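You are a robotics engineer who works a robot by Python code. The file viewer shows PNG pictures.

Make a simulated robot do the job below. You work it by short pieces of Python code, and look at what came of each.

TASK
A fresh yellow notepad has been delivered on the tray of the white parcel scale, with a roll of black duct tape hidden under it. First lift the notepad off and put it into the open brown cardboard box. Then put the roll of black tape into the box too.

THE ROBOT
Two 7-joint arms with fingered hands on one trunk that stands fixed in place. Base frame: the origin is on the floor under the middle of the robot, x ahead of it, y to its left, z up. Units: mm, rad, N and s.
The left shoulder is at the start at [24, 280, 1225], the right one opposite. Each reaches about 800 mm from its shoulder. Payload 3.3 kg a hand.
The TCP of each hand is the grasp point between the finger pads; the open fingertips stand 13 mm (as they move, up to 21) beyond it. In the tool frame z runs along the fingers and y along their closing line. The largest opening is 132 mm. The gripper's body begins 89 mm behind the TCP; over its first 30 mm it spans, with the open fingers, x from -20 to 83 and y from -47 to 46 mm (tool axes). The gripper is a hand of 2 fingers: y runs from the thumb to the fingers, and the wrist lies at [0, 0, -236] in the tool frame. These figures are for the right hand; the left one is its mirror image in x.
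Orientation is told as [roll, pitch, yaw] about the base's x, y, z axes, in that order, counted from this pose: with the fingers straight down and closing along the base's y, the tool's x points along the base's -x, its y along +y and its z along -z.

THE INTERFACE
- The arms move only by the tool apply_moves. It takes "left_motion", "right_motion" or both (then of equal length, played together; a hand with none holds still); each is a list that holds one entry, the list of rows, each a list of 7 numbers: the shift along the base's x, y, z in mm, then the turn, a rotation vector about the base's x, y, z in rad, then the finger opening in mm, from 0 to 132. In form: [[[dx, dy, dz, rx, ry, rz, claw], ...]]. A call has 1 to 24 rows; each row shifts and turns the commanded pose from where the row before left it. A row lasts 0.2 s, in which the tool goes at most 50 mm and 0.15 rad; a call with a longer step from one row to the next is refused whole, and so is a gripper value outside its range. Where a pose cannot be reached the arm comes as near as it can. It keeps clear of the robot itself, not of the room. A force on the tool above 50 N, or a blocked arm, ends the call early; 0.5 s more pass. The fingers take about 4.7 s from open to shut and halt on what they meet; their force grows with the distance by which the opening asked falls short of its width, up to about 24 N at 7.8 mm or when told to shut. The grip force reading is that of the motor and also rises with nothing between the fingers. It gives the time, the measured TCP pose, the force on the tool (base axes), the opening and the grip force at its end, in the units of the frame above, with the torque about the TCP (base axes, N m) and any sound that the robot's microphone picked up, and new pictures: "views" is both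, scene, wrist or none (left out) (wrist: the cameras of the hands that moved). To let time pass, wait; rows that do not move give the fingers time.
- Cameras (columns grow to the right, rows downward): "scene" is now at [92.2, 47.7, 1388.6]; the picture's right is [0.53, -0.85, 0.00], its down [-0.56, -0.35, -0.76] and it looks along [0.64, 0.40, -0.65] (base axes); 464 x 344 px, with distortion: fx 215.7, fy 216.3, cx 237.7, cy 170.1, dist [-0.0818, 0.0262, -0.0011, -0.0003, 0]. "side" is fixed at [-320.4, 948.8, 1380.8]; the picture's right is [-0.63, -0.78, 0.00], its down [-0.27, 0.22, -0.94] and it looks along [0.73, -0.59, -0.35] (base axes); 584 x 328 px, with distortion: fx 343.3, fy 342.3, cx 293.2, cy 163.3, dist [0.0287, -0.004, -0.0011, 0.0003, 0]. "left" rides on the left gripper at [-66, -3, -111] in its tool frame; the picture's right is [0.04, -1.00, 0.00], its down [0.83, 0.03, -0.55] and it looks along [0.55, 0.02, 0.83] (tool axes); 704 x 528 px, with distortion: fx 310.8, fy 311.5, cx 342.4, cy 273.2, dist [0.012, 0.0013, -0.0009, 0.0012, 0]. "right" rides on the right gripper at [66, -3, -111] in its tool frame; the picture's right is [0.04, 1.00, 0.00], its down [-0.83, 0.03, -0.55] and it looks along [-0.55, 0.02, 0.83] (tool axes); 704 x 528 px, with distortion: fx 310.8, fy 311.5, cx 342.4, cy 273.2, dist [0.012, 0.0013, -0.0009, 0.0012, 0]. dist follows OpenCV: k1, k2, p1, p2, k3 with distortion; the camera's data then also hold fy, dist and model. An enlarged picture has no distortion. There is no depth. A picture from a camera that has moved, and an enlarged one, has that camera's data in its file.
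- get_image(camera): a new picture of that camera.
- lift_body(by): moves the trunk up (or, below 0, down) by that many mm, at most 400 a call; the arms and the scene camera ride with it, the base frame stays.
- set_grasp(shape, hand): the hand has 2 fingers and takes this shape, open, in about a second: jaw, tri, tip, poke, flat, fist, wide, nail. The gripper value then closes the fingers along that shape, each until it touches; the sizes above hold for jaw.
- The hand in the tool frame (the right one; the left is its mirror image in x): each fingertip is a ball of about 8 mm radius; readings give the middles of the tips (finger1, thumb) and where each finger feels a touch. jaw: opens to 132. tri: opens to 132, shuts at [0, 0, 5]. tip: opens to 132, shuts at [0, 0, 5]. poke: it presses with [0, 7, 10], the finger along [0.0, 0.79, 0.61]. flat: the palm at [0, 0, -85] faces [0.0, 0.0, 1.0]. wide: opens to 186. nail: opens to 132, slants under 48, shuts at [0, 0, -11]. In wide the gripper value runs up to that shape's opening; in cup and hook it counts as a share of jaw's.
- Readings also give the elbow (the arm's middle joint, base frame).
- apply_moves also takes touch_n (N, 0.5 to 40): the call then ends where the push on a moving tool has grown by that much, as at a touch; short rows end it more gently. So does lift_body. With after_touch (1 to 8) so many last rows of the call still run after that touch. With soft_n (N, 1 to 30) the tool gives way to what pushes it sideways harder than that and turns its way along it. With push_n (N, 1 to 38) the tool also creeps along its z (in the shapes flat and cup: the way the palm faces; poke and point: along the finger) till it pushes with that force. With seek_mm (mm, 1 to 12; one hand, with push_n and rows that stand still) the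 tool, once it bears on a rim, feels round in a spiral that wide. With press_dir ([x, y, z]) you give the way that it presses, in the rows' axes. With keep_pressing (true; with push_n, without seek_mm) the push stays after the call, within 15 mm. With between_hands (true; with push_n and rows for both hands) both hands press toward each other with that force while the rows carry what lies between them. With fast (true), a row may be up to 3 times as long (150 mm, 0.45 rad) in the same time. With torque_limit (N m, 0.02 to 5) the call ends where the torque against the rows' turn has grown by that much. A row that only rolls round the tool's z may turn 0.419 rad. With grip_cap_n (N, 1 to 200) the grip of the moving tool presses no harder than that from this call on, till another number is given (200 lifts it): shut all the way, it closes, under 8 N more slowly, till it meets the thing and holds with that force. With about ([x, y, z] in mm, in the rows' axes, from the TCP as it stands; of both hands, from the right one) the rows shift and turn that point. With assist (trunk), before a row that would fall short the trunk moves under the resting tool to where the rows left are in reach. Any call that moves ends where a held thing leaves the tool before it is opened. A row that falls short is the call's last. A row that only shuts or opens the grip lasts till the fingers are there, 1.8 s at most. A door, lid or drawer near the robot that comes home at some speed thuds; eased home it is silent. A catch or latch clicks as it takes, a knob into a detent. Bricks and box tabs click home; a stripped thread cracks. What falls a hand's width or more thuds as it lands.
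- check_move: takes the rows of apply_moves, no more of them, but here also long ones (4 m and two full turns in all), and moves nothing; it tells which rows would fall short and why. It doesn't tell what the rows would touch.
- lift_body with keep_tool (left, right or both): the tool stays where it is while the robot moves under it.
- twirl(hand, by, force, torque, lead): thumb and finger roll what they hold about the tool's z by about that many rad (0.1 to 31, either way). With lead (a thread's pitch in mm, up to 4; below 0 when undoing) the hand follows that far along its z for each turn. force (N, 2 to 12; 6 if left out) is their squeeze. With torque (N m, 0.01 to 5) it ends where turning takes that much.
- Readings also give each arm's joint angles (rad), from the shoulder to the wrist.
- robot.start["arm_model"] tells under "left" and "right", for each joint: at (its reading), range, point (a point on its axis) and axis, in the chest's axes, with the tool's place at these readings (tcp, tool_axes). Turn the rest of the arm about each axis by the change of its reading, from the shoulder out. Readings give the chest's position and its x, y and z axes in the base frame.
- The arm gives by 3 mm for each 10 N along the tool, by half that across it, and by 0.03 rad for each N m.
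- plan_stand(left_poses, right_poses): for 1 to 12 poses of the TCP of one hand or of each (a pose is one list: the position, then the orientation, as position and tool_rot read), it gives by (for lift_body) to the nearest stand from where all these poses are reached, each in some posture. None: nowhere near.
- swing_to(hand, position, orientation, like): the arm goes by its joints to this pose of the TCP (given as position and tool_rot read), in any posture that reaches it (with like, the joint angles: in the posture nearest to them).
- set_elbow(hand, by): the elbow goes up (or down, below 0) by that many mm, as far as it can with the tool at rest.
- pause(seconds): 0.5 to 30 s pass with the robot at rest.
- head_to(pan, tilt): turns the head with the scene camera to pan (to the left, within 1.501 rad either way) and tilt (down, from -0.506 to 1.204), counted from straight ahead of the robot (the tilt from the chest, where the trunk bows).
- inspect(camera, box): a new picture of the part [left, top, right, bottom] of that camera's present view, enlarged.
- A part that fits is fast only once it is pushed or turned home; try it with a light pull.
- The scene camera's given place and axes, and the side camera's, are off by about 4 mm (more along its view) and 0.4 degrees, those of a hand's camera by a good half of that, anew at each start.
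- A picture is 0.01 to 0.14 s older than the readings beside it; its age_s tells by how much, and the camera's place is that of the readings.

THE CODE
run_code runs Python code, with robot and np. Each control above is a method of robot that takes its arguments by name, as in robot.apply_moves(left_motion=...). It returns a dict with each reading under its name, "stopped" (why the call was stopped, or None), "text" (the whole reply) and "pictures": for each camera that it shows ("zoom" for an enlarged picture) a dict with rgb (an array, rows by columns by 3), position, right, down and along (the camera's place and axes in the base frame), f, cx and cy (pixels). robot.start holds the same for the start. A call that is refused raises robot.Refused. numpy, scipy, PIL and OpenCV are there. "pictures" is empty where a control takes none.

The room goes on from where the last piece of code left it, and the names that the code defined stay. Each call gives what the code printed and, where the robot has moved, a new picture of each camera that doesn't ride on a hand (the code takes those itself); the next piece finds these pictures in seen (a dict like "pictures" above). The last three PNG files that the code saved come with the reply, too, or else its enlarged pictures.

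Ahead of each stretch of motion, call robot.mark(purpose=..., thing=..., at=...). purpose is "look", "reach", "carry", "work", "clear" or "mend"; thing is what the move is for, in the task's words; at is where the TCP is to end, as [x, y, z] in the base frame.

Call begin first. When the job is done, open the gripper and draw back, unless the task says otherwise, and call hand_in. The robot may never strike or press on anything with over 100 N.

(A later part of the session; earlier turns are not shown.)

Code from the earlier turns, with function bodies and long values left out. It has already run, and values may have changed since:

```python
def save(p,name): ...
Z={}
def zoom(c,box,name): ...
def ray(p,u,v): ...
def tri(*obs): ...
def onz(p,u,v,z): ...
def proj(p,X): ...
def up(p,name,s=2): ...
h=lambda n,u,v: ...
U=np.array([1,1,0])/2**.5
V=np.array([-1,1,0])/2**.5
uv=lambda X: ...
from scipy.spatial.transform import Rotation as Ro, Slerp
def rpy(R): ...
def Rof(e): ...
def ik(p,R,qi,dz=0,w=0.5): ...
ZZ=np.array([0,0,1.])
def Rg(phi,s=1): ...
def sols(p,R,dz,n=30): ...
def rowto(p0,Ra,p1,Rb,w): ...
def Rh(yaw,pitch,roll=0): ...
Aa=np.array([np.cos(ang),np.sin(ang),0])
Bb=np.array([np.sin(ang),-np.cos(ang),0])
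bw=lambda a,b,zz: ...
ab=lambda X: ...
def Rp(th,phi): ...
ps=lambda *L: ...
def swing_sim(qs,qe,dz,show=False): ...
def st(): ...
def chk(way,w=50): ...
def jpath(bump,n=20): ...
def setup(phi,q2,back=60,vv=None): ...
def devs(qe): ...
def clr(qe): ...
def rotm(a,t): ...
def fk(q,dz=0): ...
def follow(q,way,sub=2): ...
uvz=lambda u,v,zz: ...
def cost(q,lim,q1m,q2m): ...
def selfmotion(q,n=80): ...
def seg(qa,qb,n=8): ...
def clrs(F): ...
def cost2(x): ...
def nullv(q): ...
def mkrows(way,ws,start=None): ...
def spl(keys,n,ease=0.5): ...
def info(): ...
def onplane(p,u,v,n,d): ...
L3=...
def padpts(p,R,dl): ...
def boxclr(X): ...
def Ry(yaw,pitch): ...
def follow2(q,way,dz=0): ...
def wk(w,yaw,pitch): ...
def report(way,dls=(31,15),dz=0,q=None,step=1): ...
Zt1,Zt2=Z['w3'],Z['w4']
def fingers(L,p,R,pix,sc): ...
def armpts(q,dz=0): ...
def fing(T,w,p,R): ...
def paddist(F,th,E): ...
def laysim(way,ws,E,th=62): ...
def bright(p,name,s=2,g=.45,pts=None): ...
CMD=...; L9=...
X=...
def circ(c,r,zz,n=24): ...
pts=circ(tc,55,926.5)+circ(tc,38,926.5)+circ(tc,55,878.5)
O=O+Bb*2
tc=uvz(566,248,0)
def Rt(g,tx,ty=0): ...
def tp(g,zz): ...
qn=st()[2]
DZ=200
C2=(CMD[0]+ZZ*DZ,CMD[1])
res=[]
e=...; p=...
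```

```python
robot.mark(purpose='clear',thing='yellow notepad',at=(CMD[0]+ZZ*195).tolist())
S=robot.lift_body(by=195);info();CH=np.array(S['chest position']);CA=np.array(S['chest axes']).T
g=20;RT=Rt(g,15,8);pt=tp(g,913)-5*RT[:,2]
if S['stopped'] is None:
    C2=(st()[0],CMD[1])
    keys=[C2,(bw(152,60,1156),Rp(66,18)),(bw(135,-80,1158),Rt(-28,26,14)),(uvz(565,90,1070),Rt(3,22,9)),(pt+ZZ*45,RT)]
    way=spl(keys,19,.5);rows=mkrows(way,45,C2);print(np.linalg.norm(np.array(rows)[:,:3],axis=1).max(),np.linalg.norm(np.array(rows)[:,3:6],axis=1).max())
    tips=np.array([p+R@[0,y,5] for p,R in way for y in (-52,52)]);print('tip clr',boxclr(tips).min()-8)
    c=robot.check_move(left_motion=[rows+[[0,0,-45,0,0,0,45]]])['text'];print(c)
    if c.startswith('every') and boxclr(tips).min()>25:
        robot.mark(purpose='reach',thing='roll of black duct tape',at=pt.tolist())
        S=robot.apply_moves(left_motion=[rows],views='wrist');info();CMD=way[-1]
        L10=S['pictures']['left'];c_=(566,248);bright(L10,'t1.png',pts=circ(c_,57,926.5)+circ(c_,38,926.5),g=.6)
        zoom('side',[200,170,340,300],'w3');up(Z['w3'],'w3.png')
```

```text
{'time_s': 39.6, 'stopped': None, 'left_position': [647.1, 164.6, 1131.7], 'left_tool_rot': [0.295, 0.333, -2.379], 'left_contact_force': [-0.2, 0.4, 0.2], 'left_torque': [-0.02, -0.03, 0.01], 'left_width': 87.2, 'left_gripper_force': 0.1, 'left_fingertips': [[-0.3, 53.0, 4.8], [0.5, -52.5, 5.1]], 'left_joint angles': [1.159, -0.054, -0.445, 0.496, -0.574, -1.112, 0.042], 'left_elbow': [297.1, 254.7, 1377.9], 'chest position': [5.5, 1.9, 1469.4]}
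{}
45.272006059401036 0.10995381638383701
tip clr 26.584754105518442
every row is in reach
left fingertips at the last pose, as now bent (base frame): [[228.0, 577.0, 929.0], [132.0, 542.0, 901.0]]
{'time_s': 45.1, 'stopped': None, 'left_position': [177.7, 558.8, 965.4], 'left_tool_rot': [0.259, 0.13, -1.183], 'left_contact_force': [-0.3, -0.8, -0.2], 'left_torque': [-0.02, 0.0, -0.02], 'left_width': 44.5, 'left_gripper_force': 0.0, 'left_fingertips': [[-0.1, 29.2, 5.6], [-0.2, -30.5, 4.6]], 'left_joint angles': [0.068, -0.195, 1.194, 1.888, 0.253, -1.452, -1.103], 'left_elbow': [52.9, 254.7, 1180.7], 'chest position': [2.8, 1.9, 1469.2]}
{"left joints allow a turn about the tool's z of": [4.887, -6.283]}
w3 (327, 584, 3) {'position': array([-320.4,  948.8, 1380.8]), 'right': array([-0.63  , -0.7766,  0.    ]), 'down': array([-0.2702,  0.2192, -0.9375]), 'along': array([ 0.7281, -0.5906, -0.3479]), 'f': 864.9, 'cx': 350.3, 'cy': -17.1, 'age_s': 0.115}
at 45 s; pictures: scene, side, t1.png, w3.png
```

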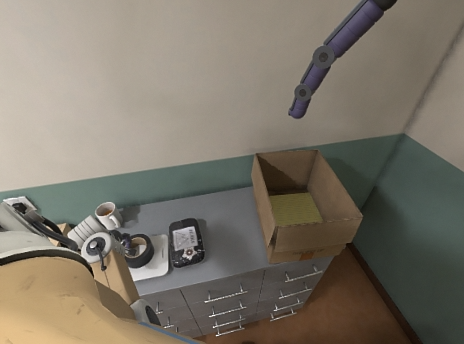

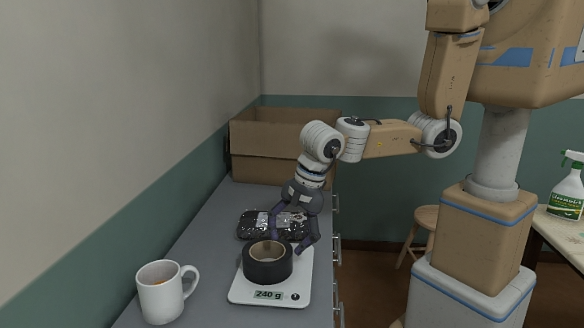

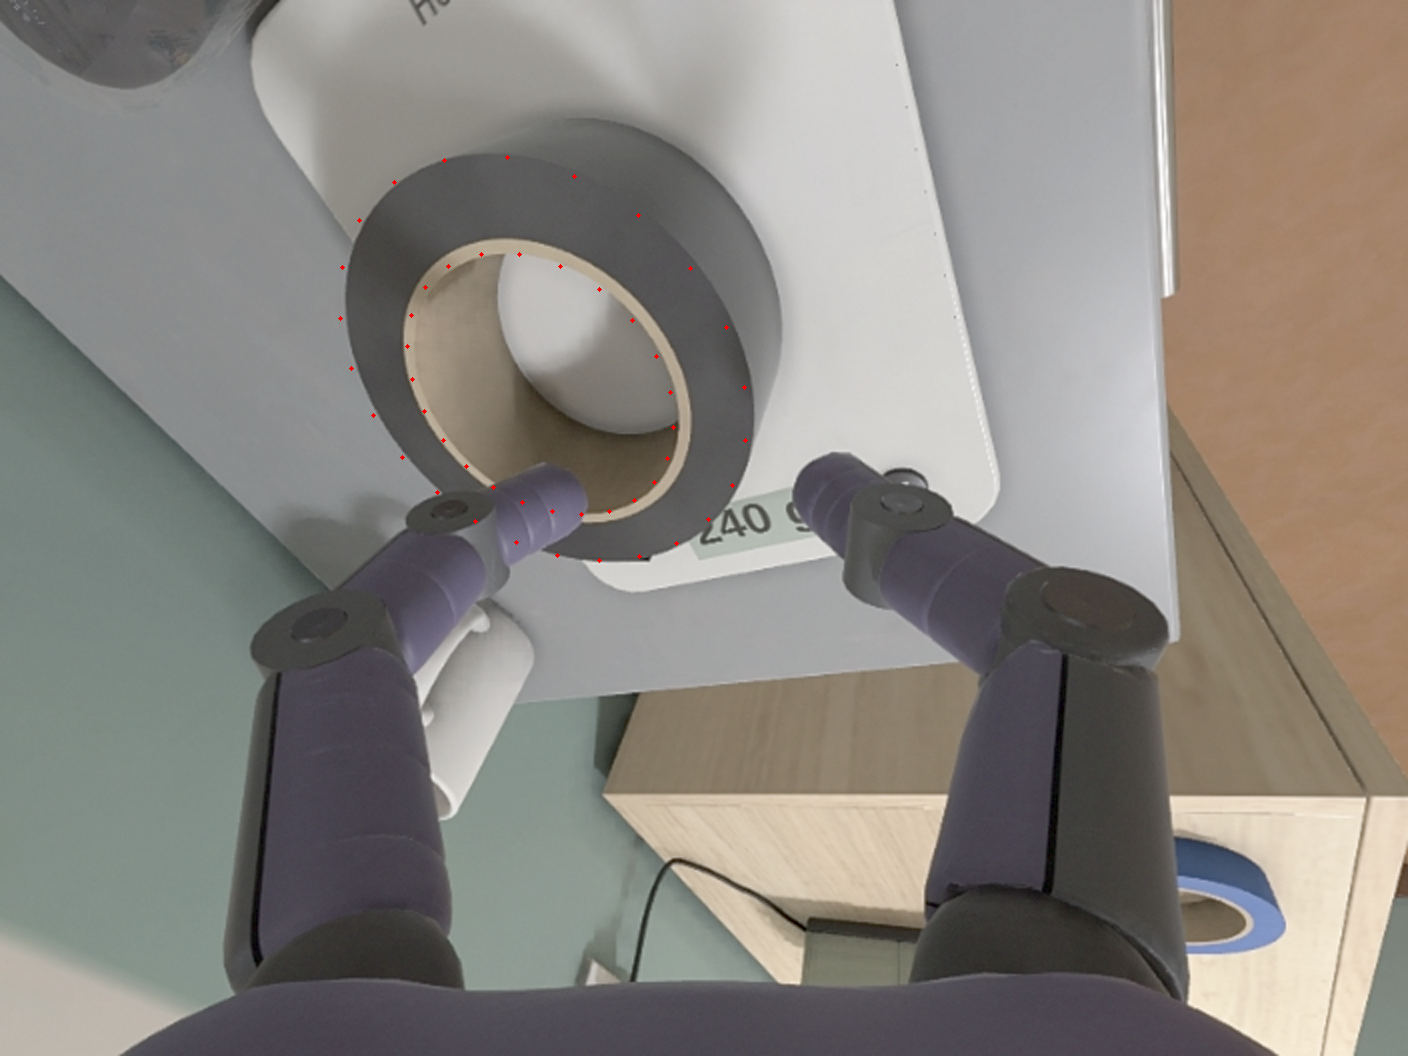

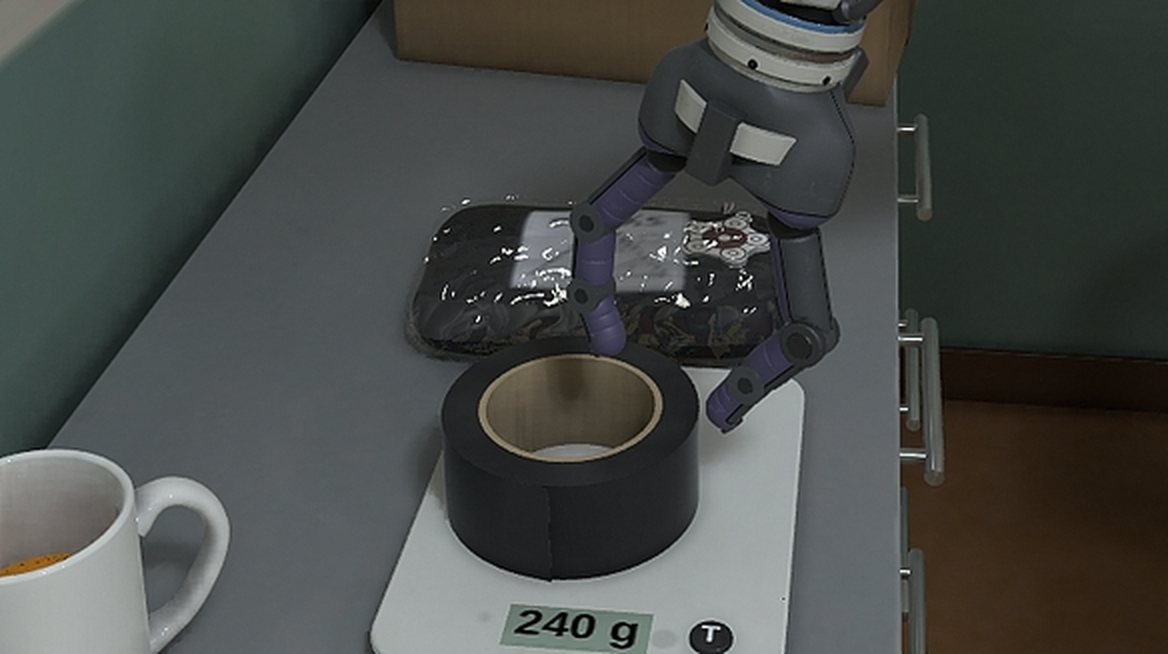

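```python
pt2=pt-1.3*U;C2=(st()[0],RT)
way=spl([C2,(pt2,RT)],5,.6);rows=mkrows(way,[45,45,40,35,31],C2)
robot.mark(purpose='reach',thing='roll of black duct tape',at=pt2.tolist())
S=robot.apply_moves(left_motion=[rows+[[0]*7]*2],views='wrist');info();CMD=way[-1];print(pt2)
L11=S['pictures']['left'];bright(L11,'t1.png',s=1,g=.6)
zoom('side',[200,190,340,310],'w3');up(Z['w3'],'w3.png')
```

```text
{'time_s': 48.0, 'stopped': None, 'left_position': [180.1, 559.7, 917.1], 'left_tool_rot': [0.259, 0.13, -1.183], 'left_contact_force': [-0.5, -0.5, 0.5], 'left_torque': [-0.03, 0.05, -0.01], 'left_width': 15.9, 'left_gripper_force': 24.1, 'left_fingertips': [[0.0, 14.5, 5.0], [-0.6, -14.2, 3.6]], 'left_joint angles': [0.138, -0.206, 1.3, 1.698, 0.182, -1.271, -1.136], 'left_elbow': [67.1, 249.0, 1184.4], 'chest position': [3.0, 2.0, 1469.2]}
{'left_mean force': [-0.15, 0.08, 0.31], 'left_touch': [[-0.3, 10.3, 2.2], [-0.7, -8.8, 5.3]], 'right_mean force': [0.21, 0.06, -0.01], "left joints allow a turn about the tool's z of": [4.712, -6.109]}
[178.33910093 557.32752537 917.78262751]
w3 (327, 584, 3) {'position': array([-320.4,  948.8, 1380.8]), 'right': array([-0.63  , -0.7766,  0.    ]), 'down': array([-0.2702,  0.2192, -0.9375]), 'along': array([ 0.7281, -0.5906, -0.3479]), 'f': 938.2, 'cx': 355.2, 'cy': -73.3, 'age_s': 0.068}
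at 48 s; pictures: scene, side, t1.png, w3.png
```

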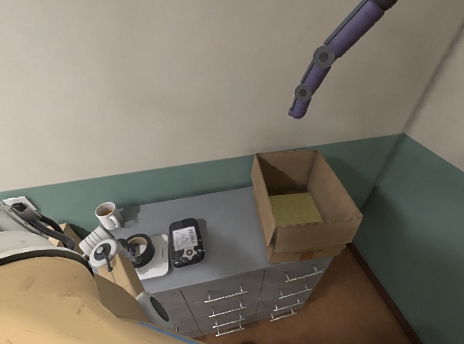

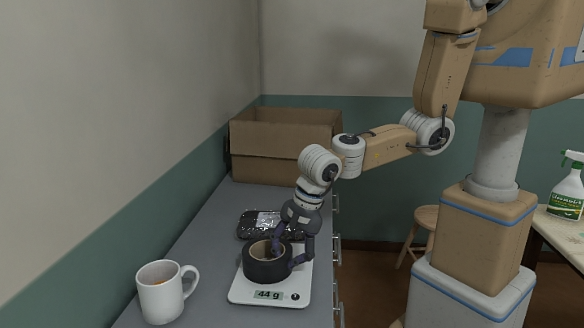

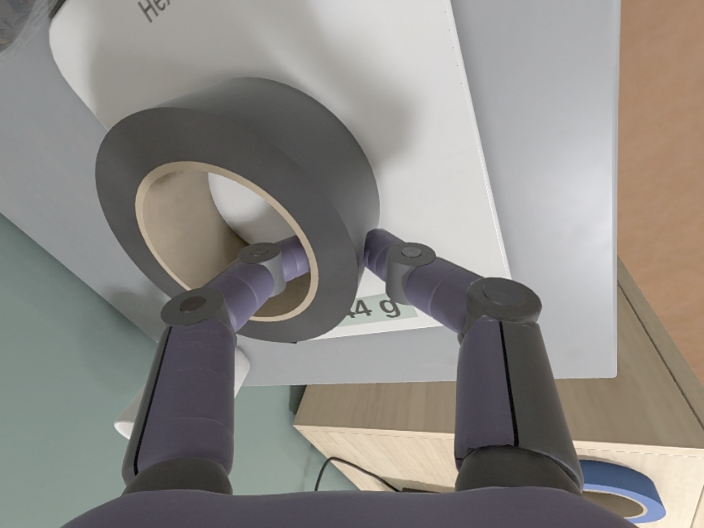

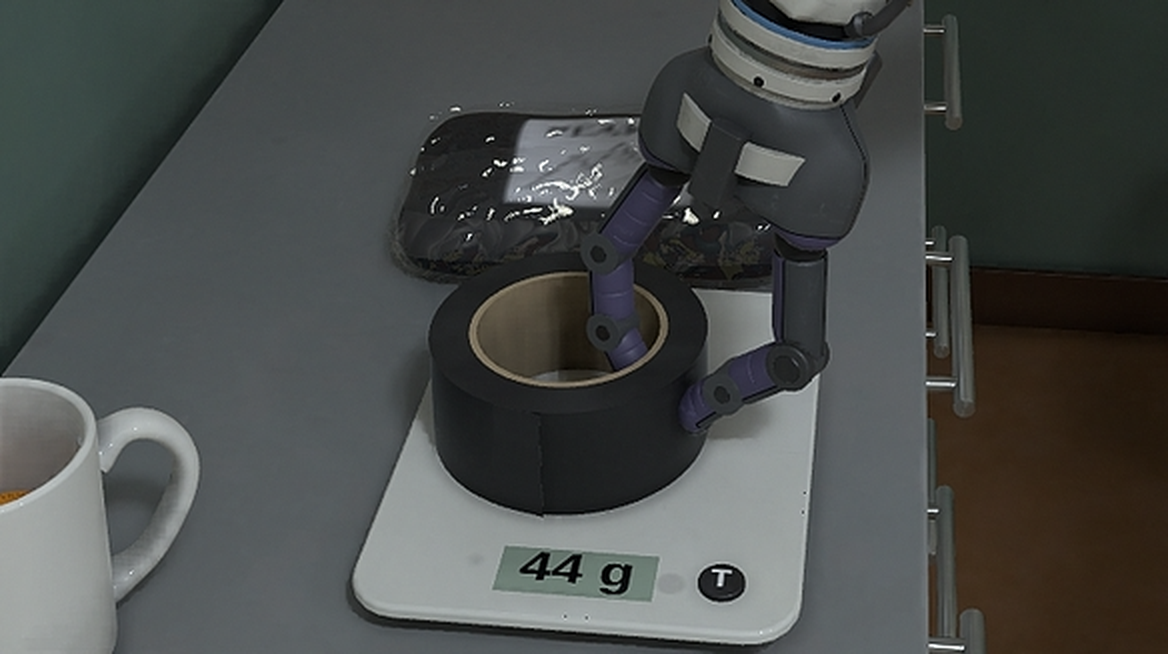

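```python
CH=np.array(S['chest position']);CA=np.array(S['chest axes']).T
p_,R_,qn=st()
tape_t=(np.array(circ((565,248),57,926.5)+circ((565,248),57,878.5))-p_)@R_
RF=Rt(5,14,-5);pf=bw(59,47,0)+236*RF[:,2];pf[2]=0;print(ab(pf))
C2=(p_,RT)
keys=[C2,(p_+ZZ*45-V*3,RT),(uvz(555,150,1055),Rt(16,22,5)),(uvz(565,10,1150),Rt(10,27,-2)),(bw(105,-90,1188),Rt(5,25,-10)),(pf+ZZ*1188-Bb*30,Rt(5,16,-9)),(pf+ZZ*1150,RF),(pf+ZZ*1120,RF)]
way=spl(keys,22,.6);rows=mkrows(way,0,C2);print(np.linalg.norm(np.array(rows)[:,:3],axis=1).max(),np.linalg.norm(np.array(rows)[:,3:6],axis=1).max())
c=robot.check_move(left_motion=[rows])['text'];print(c)
Qf=follow2(qn,way)
for (p,R),q in zip(way,Qf):print(ab(p),round(boxclr(p+tape_t@R.T).min()),round(boxclr(armpts(q)).min()),q.round(2))
print('low clr',[round(boxclr(armpts(Qf[-1],-d)).min()) for d in (60,100,140,180,195,205)])
```

```text
[95. 95.  0.]
45.67882972238107 0.055115557460807034
every row is in reach
left fingertips at the last pose, as now bent (base frame): [[611.0, 127.0, 1119.0], [583.0, 125.0, 1113.0]]
[  33. -499.  935.] 427 382 [ 0.11 -0.2   1.25  1.76  0.2  -1.33 -1.11]
[  33. -498.  956.] 426 390 [ 0.07 -0.19  1.19  1.84  0.22 -1.41 -1.07]
[  35. -492.  977.] 419 391 [ 0.07 -0.19  1.17  1.92  0.22 -1.48 -1.06]
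[  43. -474.  997.] 400 390 [ 0.06 -0.19  1.11  1.99  0.21 -1.54 -1.01]
[  55. -446. 1017.] 370 365 [ 0.03 -0.18  1.    2.04  0.21 -1.59 -0.9 ]
[  70. -411. 1038.] 334 336 [ 0.01 -0.15  0.85  2.09  0.2  -1.63 -0.76]
[  81. -379. 1061.] 299 311 [ 0.01 -0.11  0.74  2.13  0.18 -1.68 -0.65]
[  90. -346. 1087.] 264 293 [ 0.05 -0.07  0.66  2.17  0.17 -1.77 -0.57]
[  97. -311. 1114.] 227 277 [ 0.11 -0.04  0.57  2.19  0.15 -1.85 -0.5 ]
[ 103. -274. 1138.] 189 263 [ 0.17 -0.02  0.49  2.19  0.14 -1.91 -0.44]
[ 107. -235. 1155.] 152 249 [ 0.24 -0.01  0.4   2.16  0.14 -1.94 -0.37]
[ 108. -192. 1170.] 118 235 [ 0.33 -0.01  0.3   2.1   0.13 -1.97 -0.3 ]
[ 107. -148. 1181.] 92 223 [ 0.41 -0.03  0.22  2.02  0.14 -1.98 -0.24]
[ 106. -104. 1188.] 79 211 [ 0.48 -0.06  0.16  1.92  0.15 -1.96 -0.2 ]
[ 104.  -62. 1188.] 62 186 [ 0.56 -0.07  0.06  1.78  0.16 -1.92 -0.12]
[ 101.  -19. 1188.] 47 169 [ 0.65 -0.09 -0.03  1.61  0.17 -1.88 -0.03]
[  98.   20. 1188.] 41 162 [ 0.75 -0.13 -0.08  1.42  0.18 -1.83  0.04]
[  96.   52. 1188.] 52 159 [ 0.85 -0.17 -0.1   1.23  0.18 -1.77  0.08]
[  95.   76. 1183.] 65 156 [ 0.94 -0.21 -0.12  1.03  0.18 -1.69  0.13]
[  95.   94. 1158.] 70 137 [ 1.02 -0.24 -0.13  0.79  0.16 -1.56  0.18]
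[  95.   95. 1137.] 68 118 [ 1.03 -0.24 -0.13  0.7   0.15 -1.48  0.2 ]
[  95.   95. 1120.] 66 102 [ 1.02 -0.24 -0.12  0.65  0.13 -1.42  0.21]
low clr [49, 31, 15, 15, 7, 0]
at 48 s; pictures: scene, side
```

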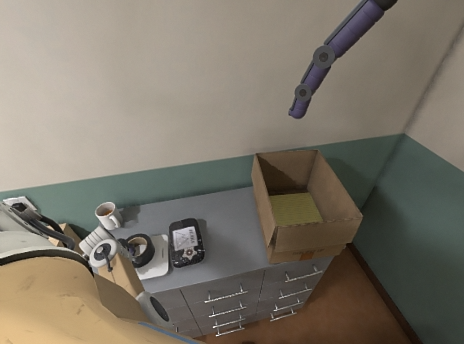

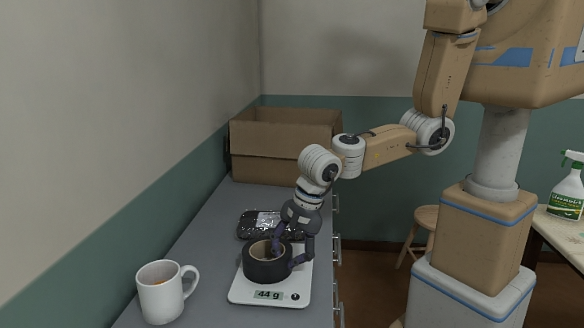

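```python
RF=Rt(10,14,-6);pf=bw(61,48,0)+236*RF[:,2];pf[2]=0;print(ab(pf))
keys=[C2,(p_+ZZ*45-V*3,RT),(uvz(555,150,1055),Rt(17,22,5)),(uvz(565,10,1150),Rt(13,28,-2)),(bw(105,-90,1188),Rt(10,26,-12)),(pf+ZZ*1188-Bb*30,Rt(10,17,-10)),(pf+ZZ*1150,RF),(pf+ZZ*1128,RF)]
way=spl(keys,22,.6);rows=mkrows(way,0,C2)
c=robot.check_move(left_motion=[rows])['text'];print(c)
if c.startswith('every'):
    robot.mark(purpose='carry',thing='roll of black duct tape',at=(pf+ZZ*915).tolist())
    S=robot.apply_moves(left_motion=[rows],views='wrist');info();CMD=way[-1]
    CH=np.array(S['chest position']);CA=np.array(S['chest axes']).T
    p,R,q=st();print(ab(p),'low clr',[(round(p[2]-d),round(boxclr(armpts(q,-d)+p-fk(q)[0]).min())) for d in (60,100,140,180,195,205,215)])
    L12=S['pictures']['left'];bright(L12,'t1.png',pts=p+tape_t[:24]@R.T,g=.6)
    zoom('side',[210,40,370,170],'w3');up(Z['w3'],'w3.png')
    zoom('scene',[210,100,390,270],'w4');up(Z['w4'],'w4.png')
```

```text
[100.  96.   0.]
every row is in reach
left fingertips at the last pose, as now bent (base frame): [[615.0, 130.0, 1127.0], [587.0, 125.0, 1121.0]]
{'time_s': 53.5, 'stopped': None, 'left_position': [600.5, 128.4, 1128.2], 'left_tool_rot': [0.245, -0.103, -1.417], 'left_contact_force': [0.6, 0.0, -2.8], 'left_torque': [-0.01, 0.14, 0.01], 'left_width': 14.9, 'left_gripper_force': 24.0, 'left_fingertips': [[0.0, 14.5, 5.0], [-0.6, -14.2, 3.6]], 'left_joint angles': [1.014, -0.251, -0.14, 0.693, 0.209, -1.456, 0.239], 'left_elbow': [271.5, 200.8, 1347.1], 'chest position': [6.8, 1.7, 1470.0]}
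{'left_touch': [[0.2, 10.9, 2.9], [0.1, -8.6, 4.8]], "left joints allow a turn about the tool's z of": [4.014, -0.349]}
[  99.   99. 1128.] low clr [(1068, 57), (1028, 34), (988, 22), (948, 22), (933, 10), (923, 2), (913, 0)]
w3 (327, 584, 3) {'position': array([-320.4,  948.8, 1380.8]), 'right': array([-0.63  , -0.7766,  0.    ]), 'down': array([-0.2702,  0.2192, -0.9375]), 'along': array([ 0.7281, -0.5906, -0.3479]), 'f': 865.5, 'cx': 300.0, 'cy': 310.2, 'age_s': 0.094}
w4 (348, 464, 3) {'position': array([  89.4,   46. , 1633.9]), 'right': array([ 0.5272, -0.8497, -0.0017]), 'down': array([-0.5571, -0.3441, -0.7558]), 'along': array([ 0.6416,  0.3994, -0.6548]), 'f': 422.0, 'cx': 102.7, 'cy': 142.3, 'age_s': 0.034}
at 54 s; pictures: scene, side, t1.png, w3.png, w4.png
```

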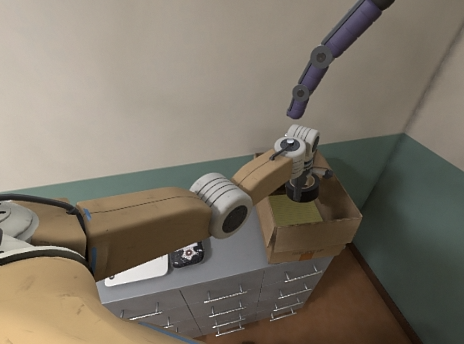

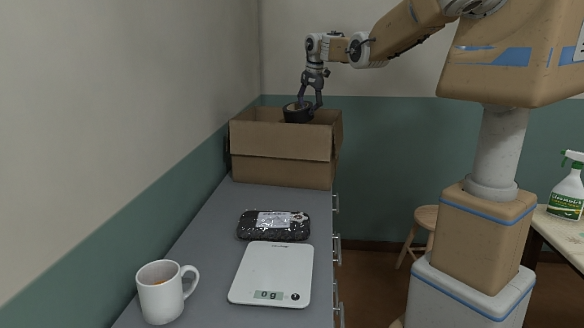

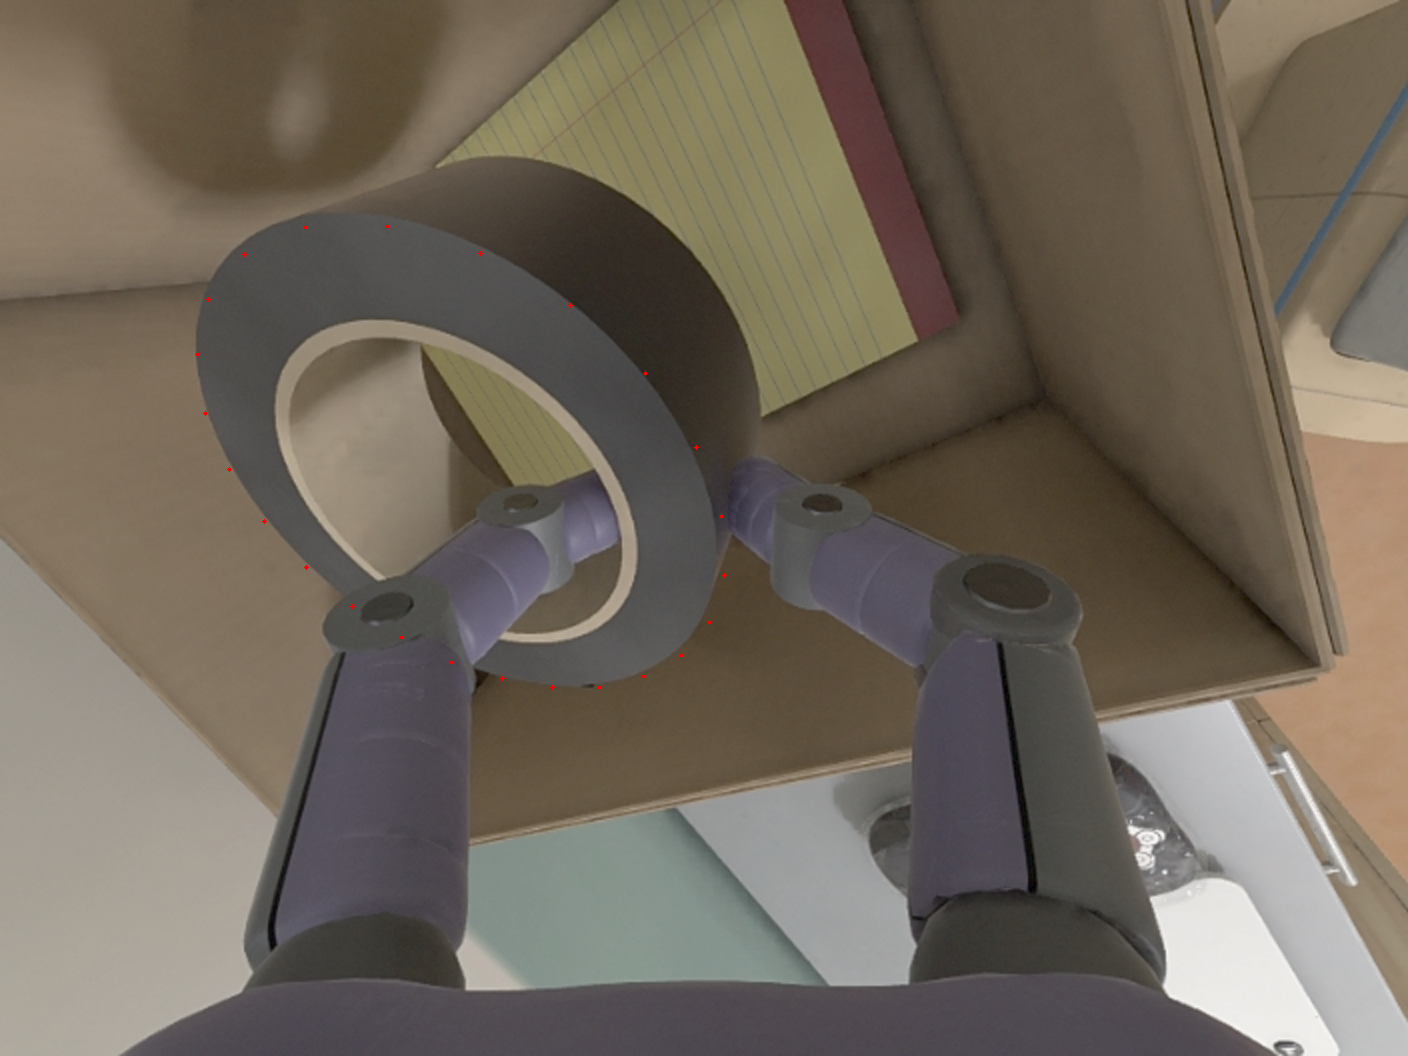

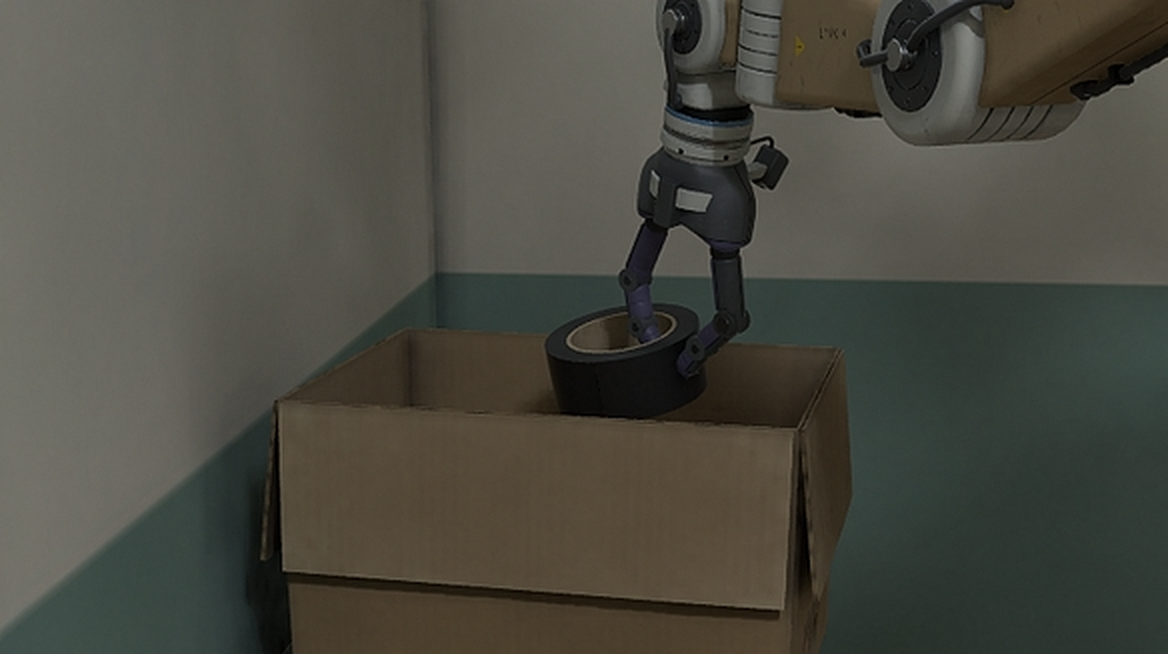

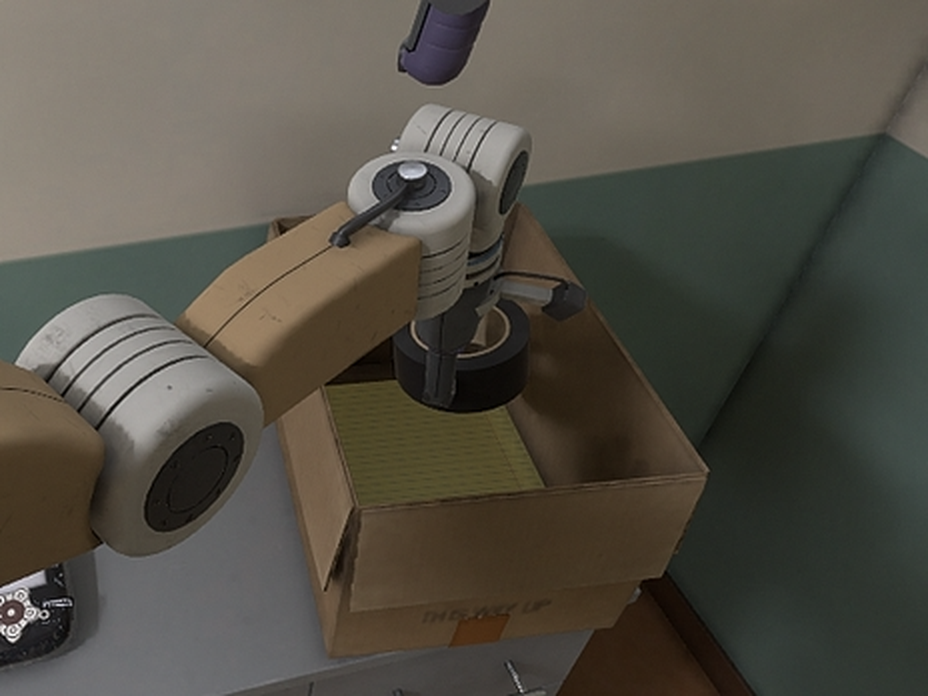

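```python
p_,R_,qn=st();off=p_-fk(qn)[0];print(off)
print('NL inner corner',ab(onz(L12,1318/2,665/2,1099)),'left rim',ab(onz(L12,700/2,787/2,1099)),'near rim',ab(onz(L12,1190/2,50/2,1099)), ab(tri((L12,1330/2,668/2),h('w3',800,428),h('w4',357,507))[0]))
res=[]
for dz in (-195,-175,-160,-145,-130):
  for da in (-8,-3,2,7):
    for db in (-8,-3,2,7):
        p=pf+Aa*da+Bb*db+ZZ*915;q=follow2(qn,[(p-off,RF)]*2,dz)[-1]
        if q[3]>.2 and np.linalg.norm(fk(q,dz)[0]+off-p)<1:res.append((round(boxclr(armpts(q,dz)+off).min(),1),dz,da,db,q.round(2).tolist()))
for x in sorted(res)[::-1][:12]:print(x)
```

```text
[ 1.49747239  0.68063206 -2.50437914]
NL inner corner [  -4.    2. 1099.] left rim [ 157.    4. 1099.] near rim [  -6.  129. 1099.] [  -3.    0. 1101.]
(np.float64(14.7), -130, -8, 2, [1.1, -0.24, -0.13, 0.21, 0.01, -1.06, 0.43])
(np.float64(13.9), -145, 2, 2, [1.14, -0.23, -0.11, 0.2, 0.0, -1.08, 0.42])
(np.float64(13.6), -130, -3, -3, [1.08, -0.24, -0.11, 0.26, 0.04, -1.08, 0.38])
(np.float64(13.6), -145, 7, -3, [1.13, -0.22, -0.1, 0.21, 0.01, -1.09, 0.4])
(np.float64(13.2), -160, 2, 7, [1.16, -0.24, -0.11, 0.21, 0.01, -1.12, 0.42])
(np.float64(12.5), -145, -8, 7, [1.1, -0.26, -0.11, 0.28, 0.06, -1.12, 0.39])
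(np.float64(12.0), -130, 2, -8, [1.05, -0.23, -0.09, 0.32, 0.07, -1.11, 0.34])
(np.float64(11.1), -160, 7, 2, [1.13, -0.23, -0.09, 0.27, 0.05, -1.15, 0.37])
(np.float64(10.7), -145, -3, 2, [1.07, -0.25, -0.1, 0.34, 0.08, -1.15, 0.35])
(np.float64(10.5), -130, -8, -3, [1.01, -0.25, -0.11, 0.4, 0.1, -1.15, 0.32])
(np.float64(9.9), -130, -3, -8, [0.99, -0.23, -0.1, 0.43, 0.11, -1.17, 0.3])
(np.float64(9.6), -145, 2, -3, [1.05, -0.24, -0.1, 0.38, 0.09, -1.17, 0.32])
at 54 s; pictures: none, as the robot has not moved
```

```python
pf2=pf-Aa*5
robot.mark(purpose='carry',thing='roll of black duct tape',at=(pf2+ZZ*913).tolist())
S=robot.lift_body(by=-135);info();CH=np.array(S['chest position']);CA=np.array(S['chest axes']).T
if S['stopped'] is None:
    C2=(st()[0],RF);way=spl([C2,(pf2+ZZ*931,RF)],6,.6);rows=mkrows(way,0,C2)
    c=robot.check_move(left_motion=[rows+[[0,0,-18,0,0,0,0]]])['text'];print(c)
    if c.startswith('every'):
        S=robot.apply_moves(left_motion=[rows],views='wrist');info();CMD=way[-1]
        CH=np.array(S['chest position']);CA=np.array(S['chest axes']).T
        p,R,q=st();off=p-fk(q)[0];print(ab(p),boxclr(armpts(q)+off).min())
        for d in (10,15,20,24):
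            q2=follow2(q,[(p-off-ZZ*d,R)])[-1];print(d,q2[3].round(2),boxclr(armpts(q2)+off).min().round(1))
        L13=S['pictures']['left'];bright(L13,'t1.png',s=1,g=.6)
        zoom('side',[260,75,370,145],'w3');up(Z['w3'],'w3.png')
        zoom('scene',[230,110,380,240],'w4');up(Z['w4'],'w4.png')
```

```text
{'time_s': 55.7, 'stopped': None, 'left_position': [599.6, 129.3, 993.8], 'left_tool_rot': [0.243, -0.103, -1.417], 'left_contact_force': [0.6, -0.4, -2.0], 'left_torque': [-0.01, 0.11, -0.03], 'left_width': 15.0, 'left_gripper_force': 23.3, 'left_fingertips': [[0.0, 14.5, 5.0], [-0.6, -14.2, 3.6]], 'left_joint angles': [1.011, -0.251, -0.145, 0.712, 0.223, -1.468, 0.227], 'left_elbow': [273.4, 207.1, 1209.9], 'chest position': [5.6, 1.1, 1335.5]}
{'left_touch': [[-0.9, 9.5, 3.1], [0.2, -9.7, 5.2]]}
left hand would fall short: row 7 (row 7: the arm is stretched; short by 6.0 mm and 0.0 rad; the last pose is in reach with the trunk moved by -50.0 mm; with assist the robot looks for a place from which the rows are in reach)
left fingertips at the last pose, as now bent (base frame): [[611.0, 129.0, 911.0], [583.0, 124.0, 905.0]]
at 56 s; pictures: scene, side
```

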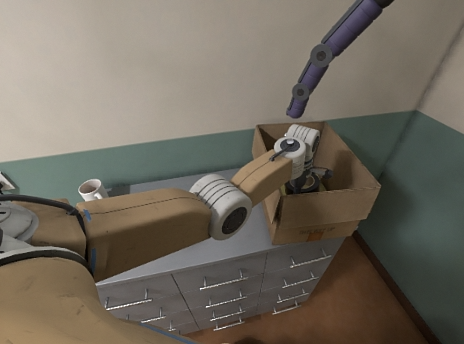

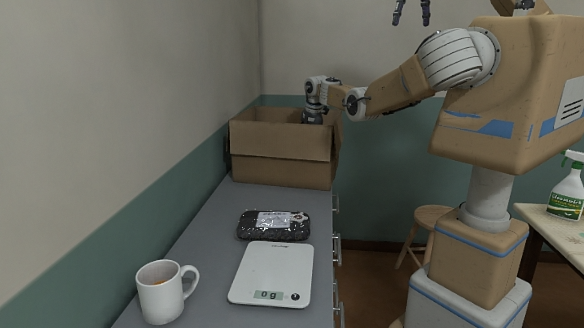

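```python
way=spl([C2,(pf2+ZZ*932,RF)],6,.6);rows=mkrows(way,0,C2)
S=robot.apply_moves(left_motion=[rows],views='wrist');info();CMD=way[-1]
CH=np.array(S['chest position']);CA=np.array(S['chest axes']).T
p,R,q=st();off=p-fk(q)[0];print(ab(p),[(d,boxclr(armpts(q,-d)+off).min().round(1)) for d in (0,10,15,20,25)])
L13=S['pictures']['left'];bright(L13,'t1.png',s=1,g=.6)
zoom('side',[260,75,370,145],'w3');up(Z['w3'],'w3.png')
zoom('scene',[230,110,380,240],'w4');up(Z['w4'],'w4.png')
```

```text
{'time_s': 57.3, 'stopped': None, 'left_position': [597.1, 126.4, 932.7], 'left_tool_rot': [0.243, -0.103, -1.417], 'left_contact_force': [0.5, -0.1, -2.7], 'left_torque': [-0.02, 0.11, -0.02], 'left_width': 15.0, 'left_gripper_force': 23.9, 'left_fingertips': [[0.0, 14.5, 5.0], [-0.6, -14.2, 3.6]], 'left_joint angles': [1.019, -0.258, -0.099, 0.461, 0.166, -1.225, 0.267], 'left_elbow': [274.0, 201.8, 1212.7], 'chest position': [5.7, 1.0, 1335.5]}
{'left_touch': [[0.0, 10.2, 2.7], [0.3, -9.4, 5.2]], "left joints allow a turn about the tool's z of": [3.84, -0.873]}
[ 95.  98. 933.] [(0, np.float64(18.8)), (10, np.float64(15.0)), (15, np.float64(10.0)), (20, np.float64(5.1)), (25, np.float64(0.9))]
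w3 (327, 584, 3) {'position': array([-320.4,  948.8, 1380.8]), 'right': array([-0.63  , -0.7766,  0.    ]), 'down': array([-0.2702,  0.2192, -0.9375]), 'along': array([ 0.7281, -0.5906, -0.3479]), 'f': 1606.5, 'cx': 190.2, 'cy': 413.0, 'age_s': 0.088}
w4 (348, 464, 3) {'position': array([  90.1,   45.9, 1499. ]), 'right': array([ 0.5272, -0.8497, -0.0017]), 'down': array([-0.5571, -0.3441, -0.7558]), 'along': array([ 0.6416,  0.3994, -0.6548]), 'f': 556.5, 'cx': 50.7, 'cy': 160.1, 'age_s': 0.029}
at 57 s; pictures: scene, side, t1.png, w3.png, w4.png
```

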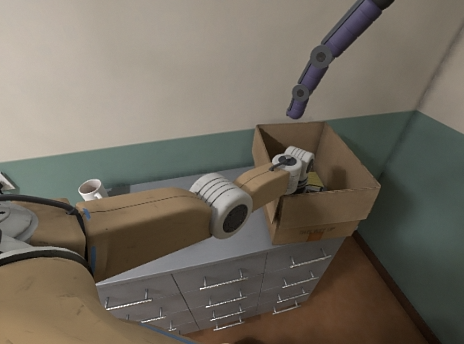

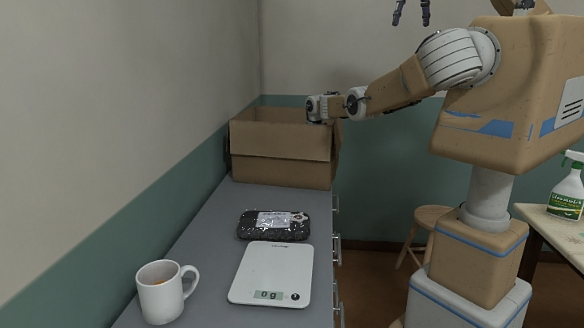

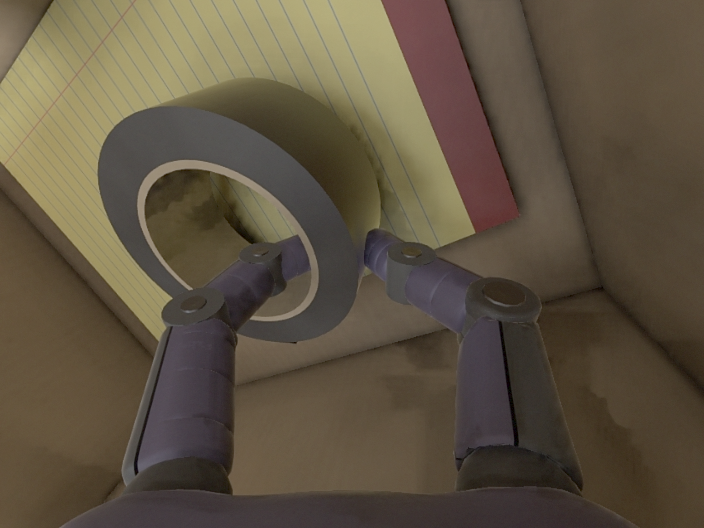

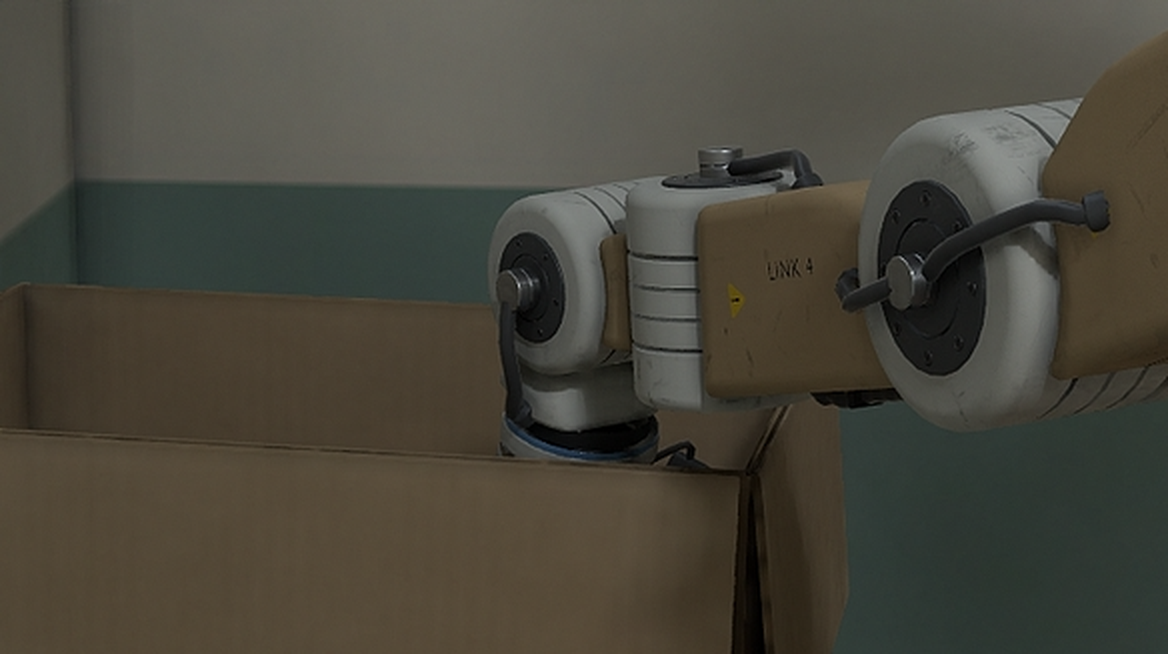

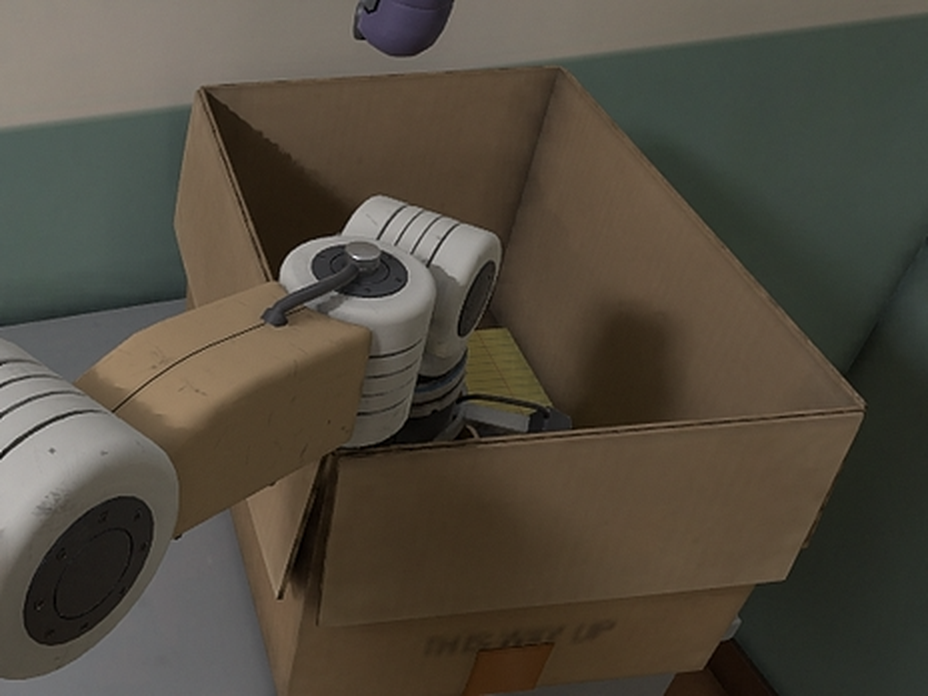

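```python
for sh in (0,2,4):
    d=(-ZZ*17-(Aa+Bb*.6)*sh)/6;rows=[[*map(float,d),0,0,0,0]]*6
    c=robot.check_move(left_motion=[rows])['text'];print(sh,c)
    if c.startswith('every'):break
if c.startswith('every'):
    S=robot.apply_moves(left_motion=[rows],touch_n=2.0,views='wrist');info()
    p,R,q=st();off=p-fk(q)[0];print(ab(p),boxclr(armpts(q)+off).min().round(1))
    L14=S['pictures']['left'];bright(L14,'t1.png',s=1,g=.6)
    zoom('side',[260,75,370,145],'w3');up(Z['w3'],'w3.png')
```

```text
0 every row is in reach
left fingertips at the last pose, as now bent (base frame): [[611.0, 129.0, 913.0], [583.0, 124.0, 907.0]]
{'time_s': 59.4, 'stopped': "stopped in row 6 (left hand): the force on the tool changed by as much as was asked; the commanded pose now lies on the row's line, as far along as the tool got", 'left_position': [596.4, 128.1, 915.2], 'left_tool_rot': [0.243, -0.101, -1.417], 'left_contact_force': [0.3, 0.1, -0.7], 'left_torque': [0.05, 0.09, -0.02], 'left_width': 15.0, 'left_gripper_force': 23.8, 'left_fingertips': [[0.1, 12.8, 3.8], [0.2, -14.7, 4.7]], 'left_joint angles': [1.072, -0.246, -0.106, 0.298, 0.075, -1.114, 0.358], 'left_elbow': [279.1, 207.4, 1223.5], 'chest position': [5.5, 1.1, 1336.0]}
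{'left_touch': [[0.3, 8.6, 2.4], [0.4, -10.1, 5.0]], "left joints allow a turn about the tool's z of": [3.491, -2.618], 'stopped in row 6 (left hand)': "the force on the tool changed by as much as was asked; the commanded pose now lies on the row's line, as far along as the tool got"}
[ 95.  97. 915.] 13.0
w3 (327, 584, 3) {'position': array([-320.4,  948.8, 1380.8]), 'right': array([-0.63  , -0.7766,  0.    ]), 'down': array([-0.2702,  0.2192, -0.9375]), 'along': array([ 0.7281, -0.5906, -0.3479]), 'f': 1606.5, 'cx': 190.2, 'cy': 413.0, 'age_s': 0.089}
at 59 s; pictures: scene, side, t1.png, w3.png
```

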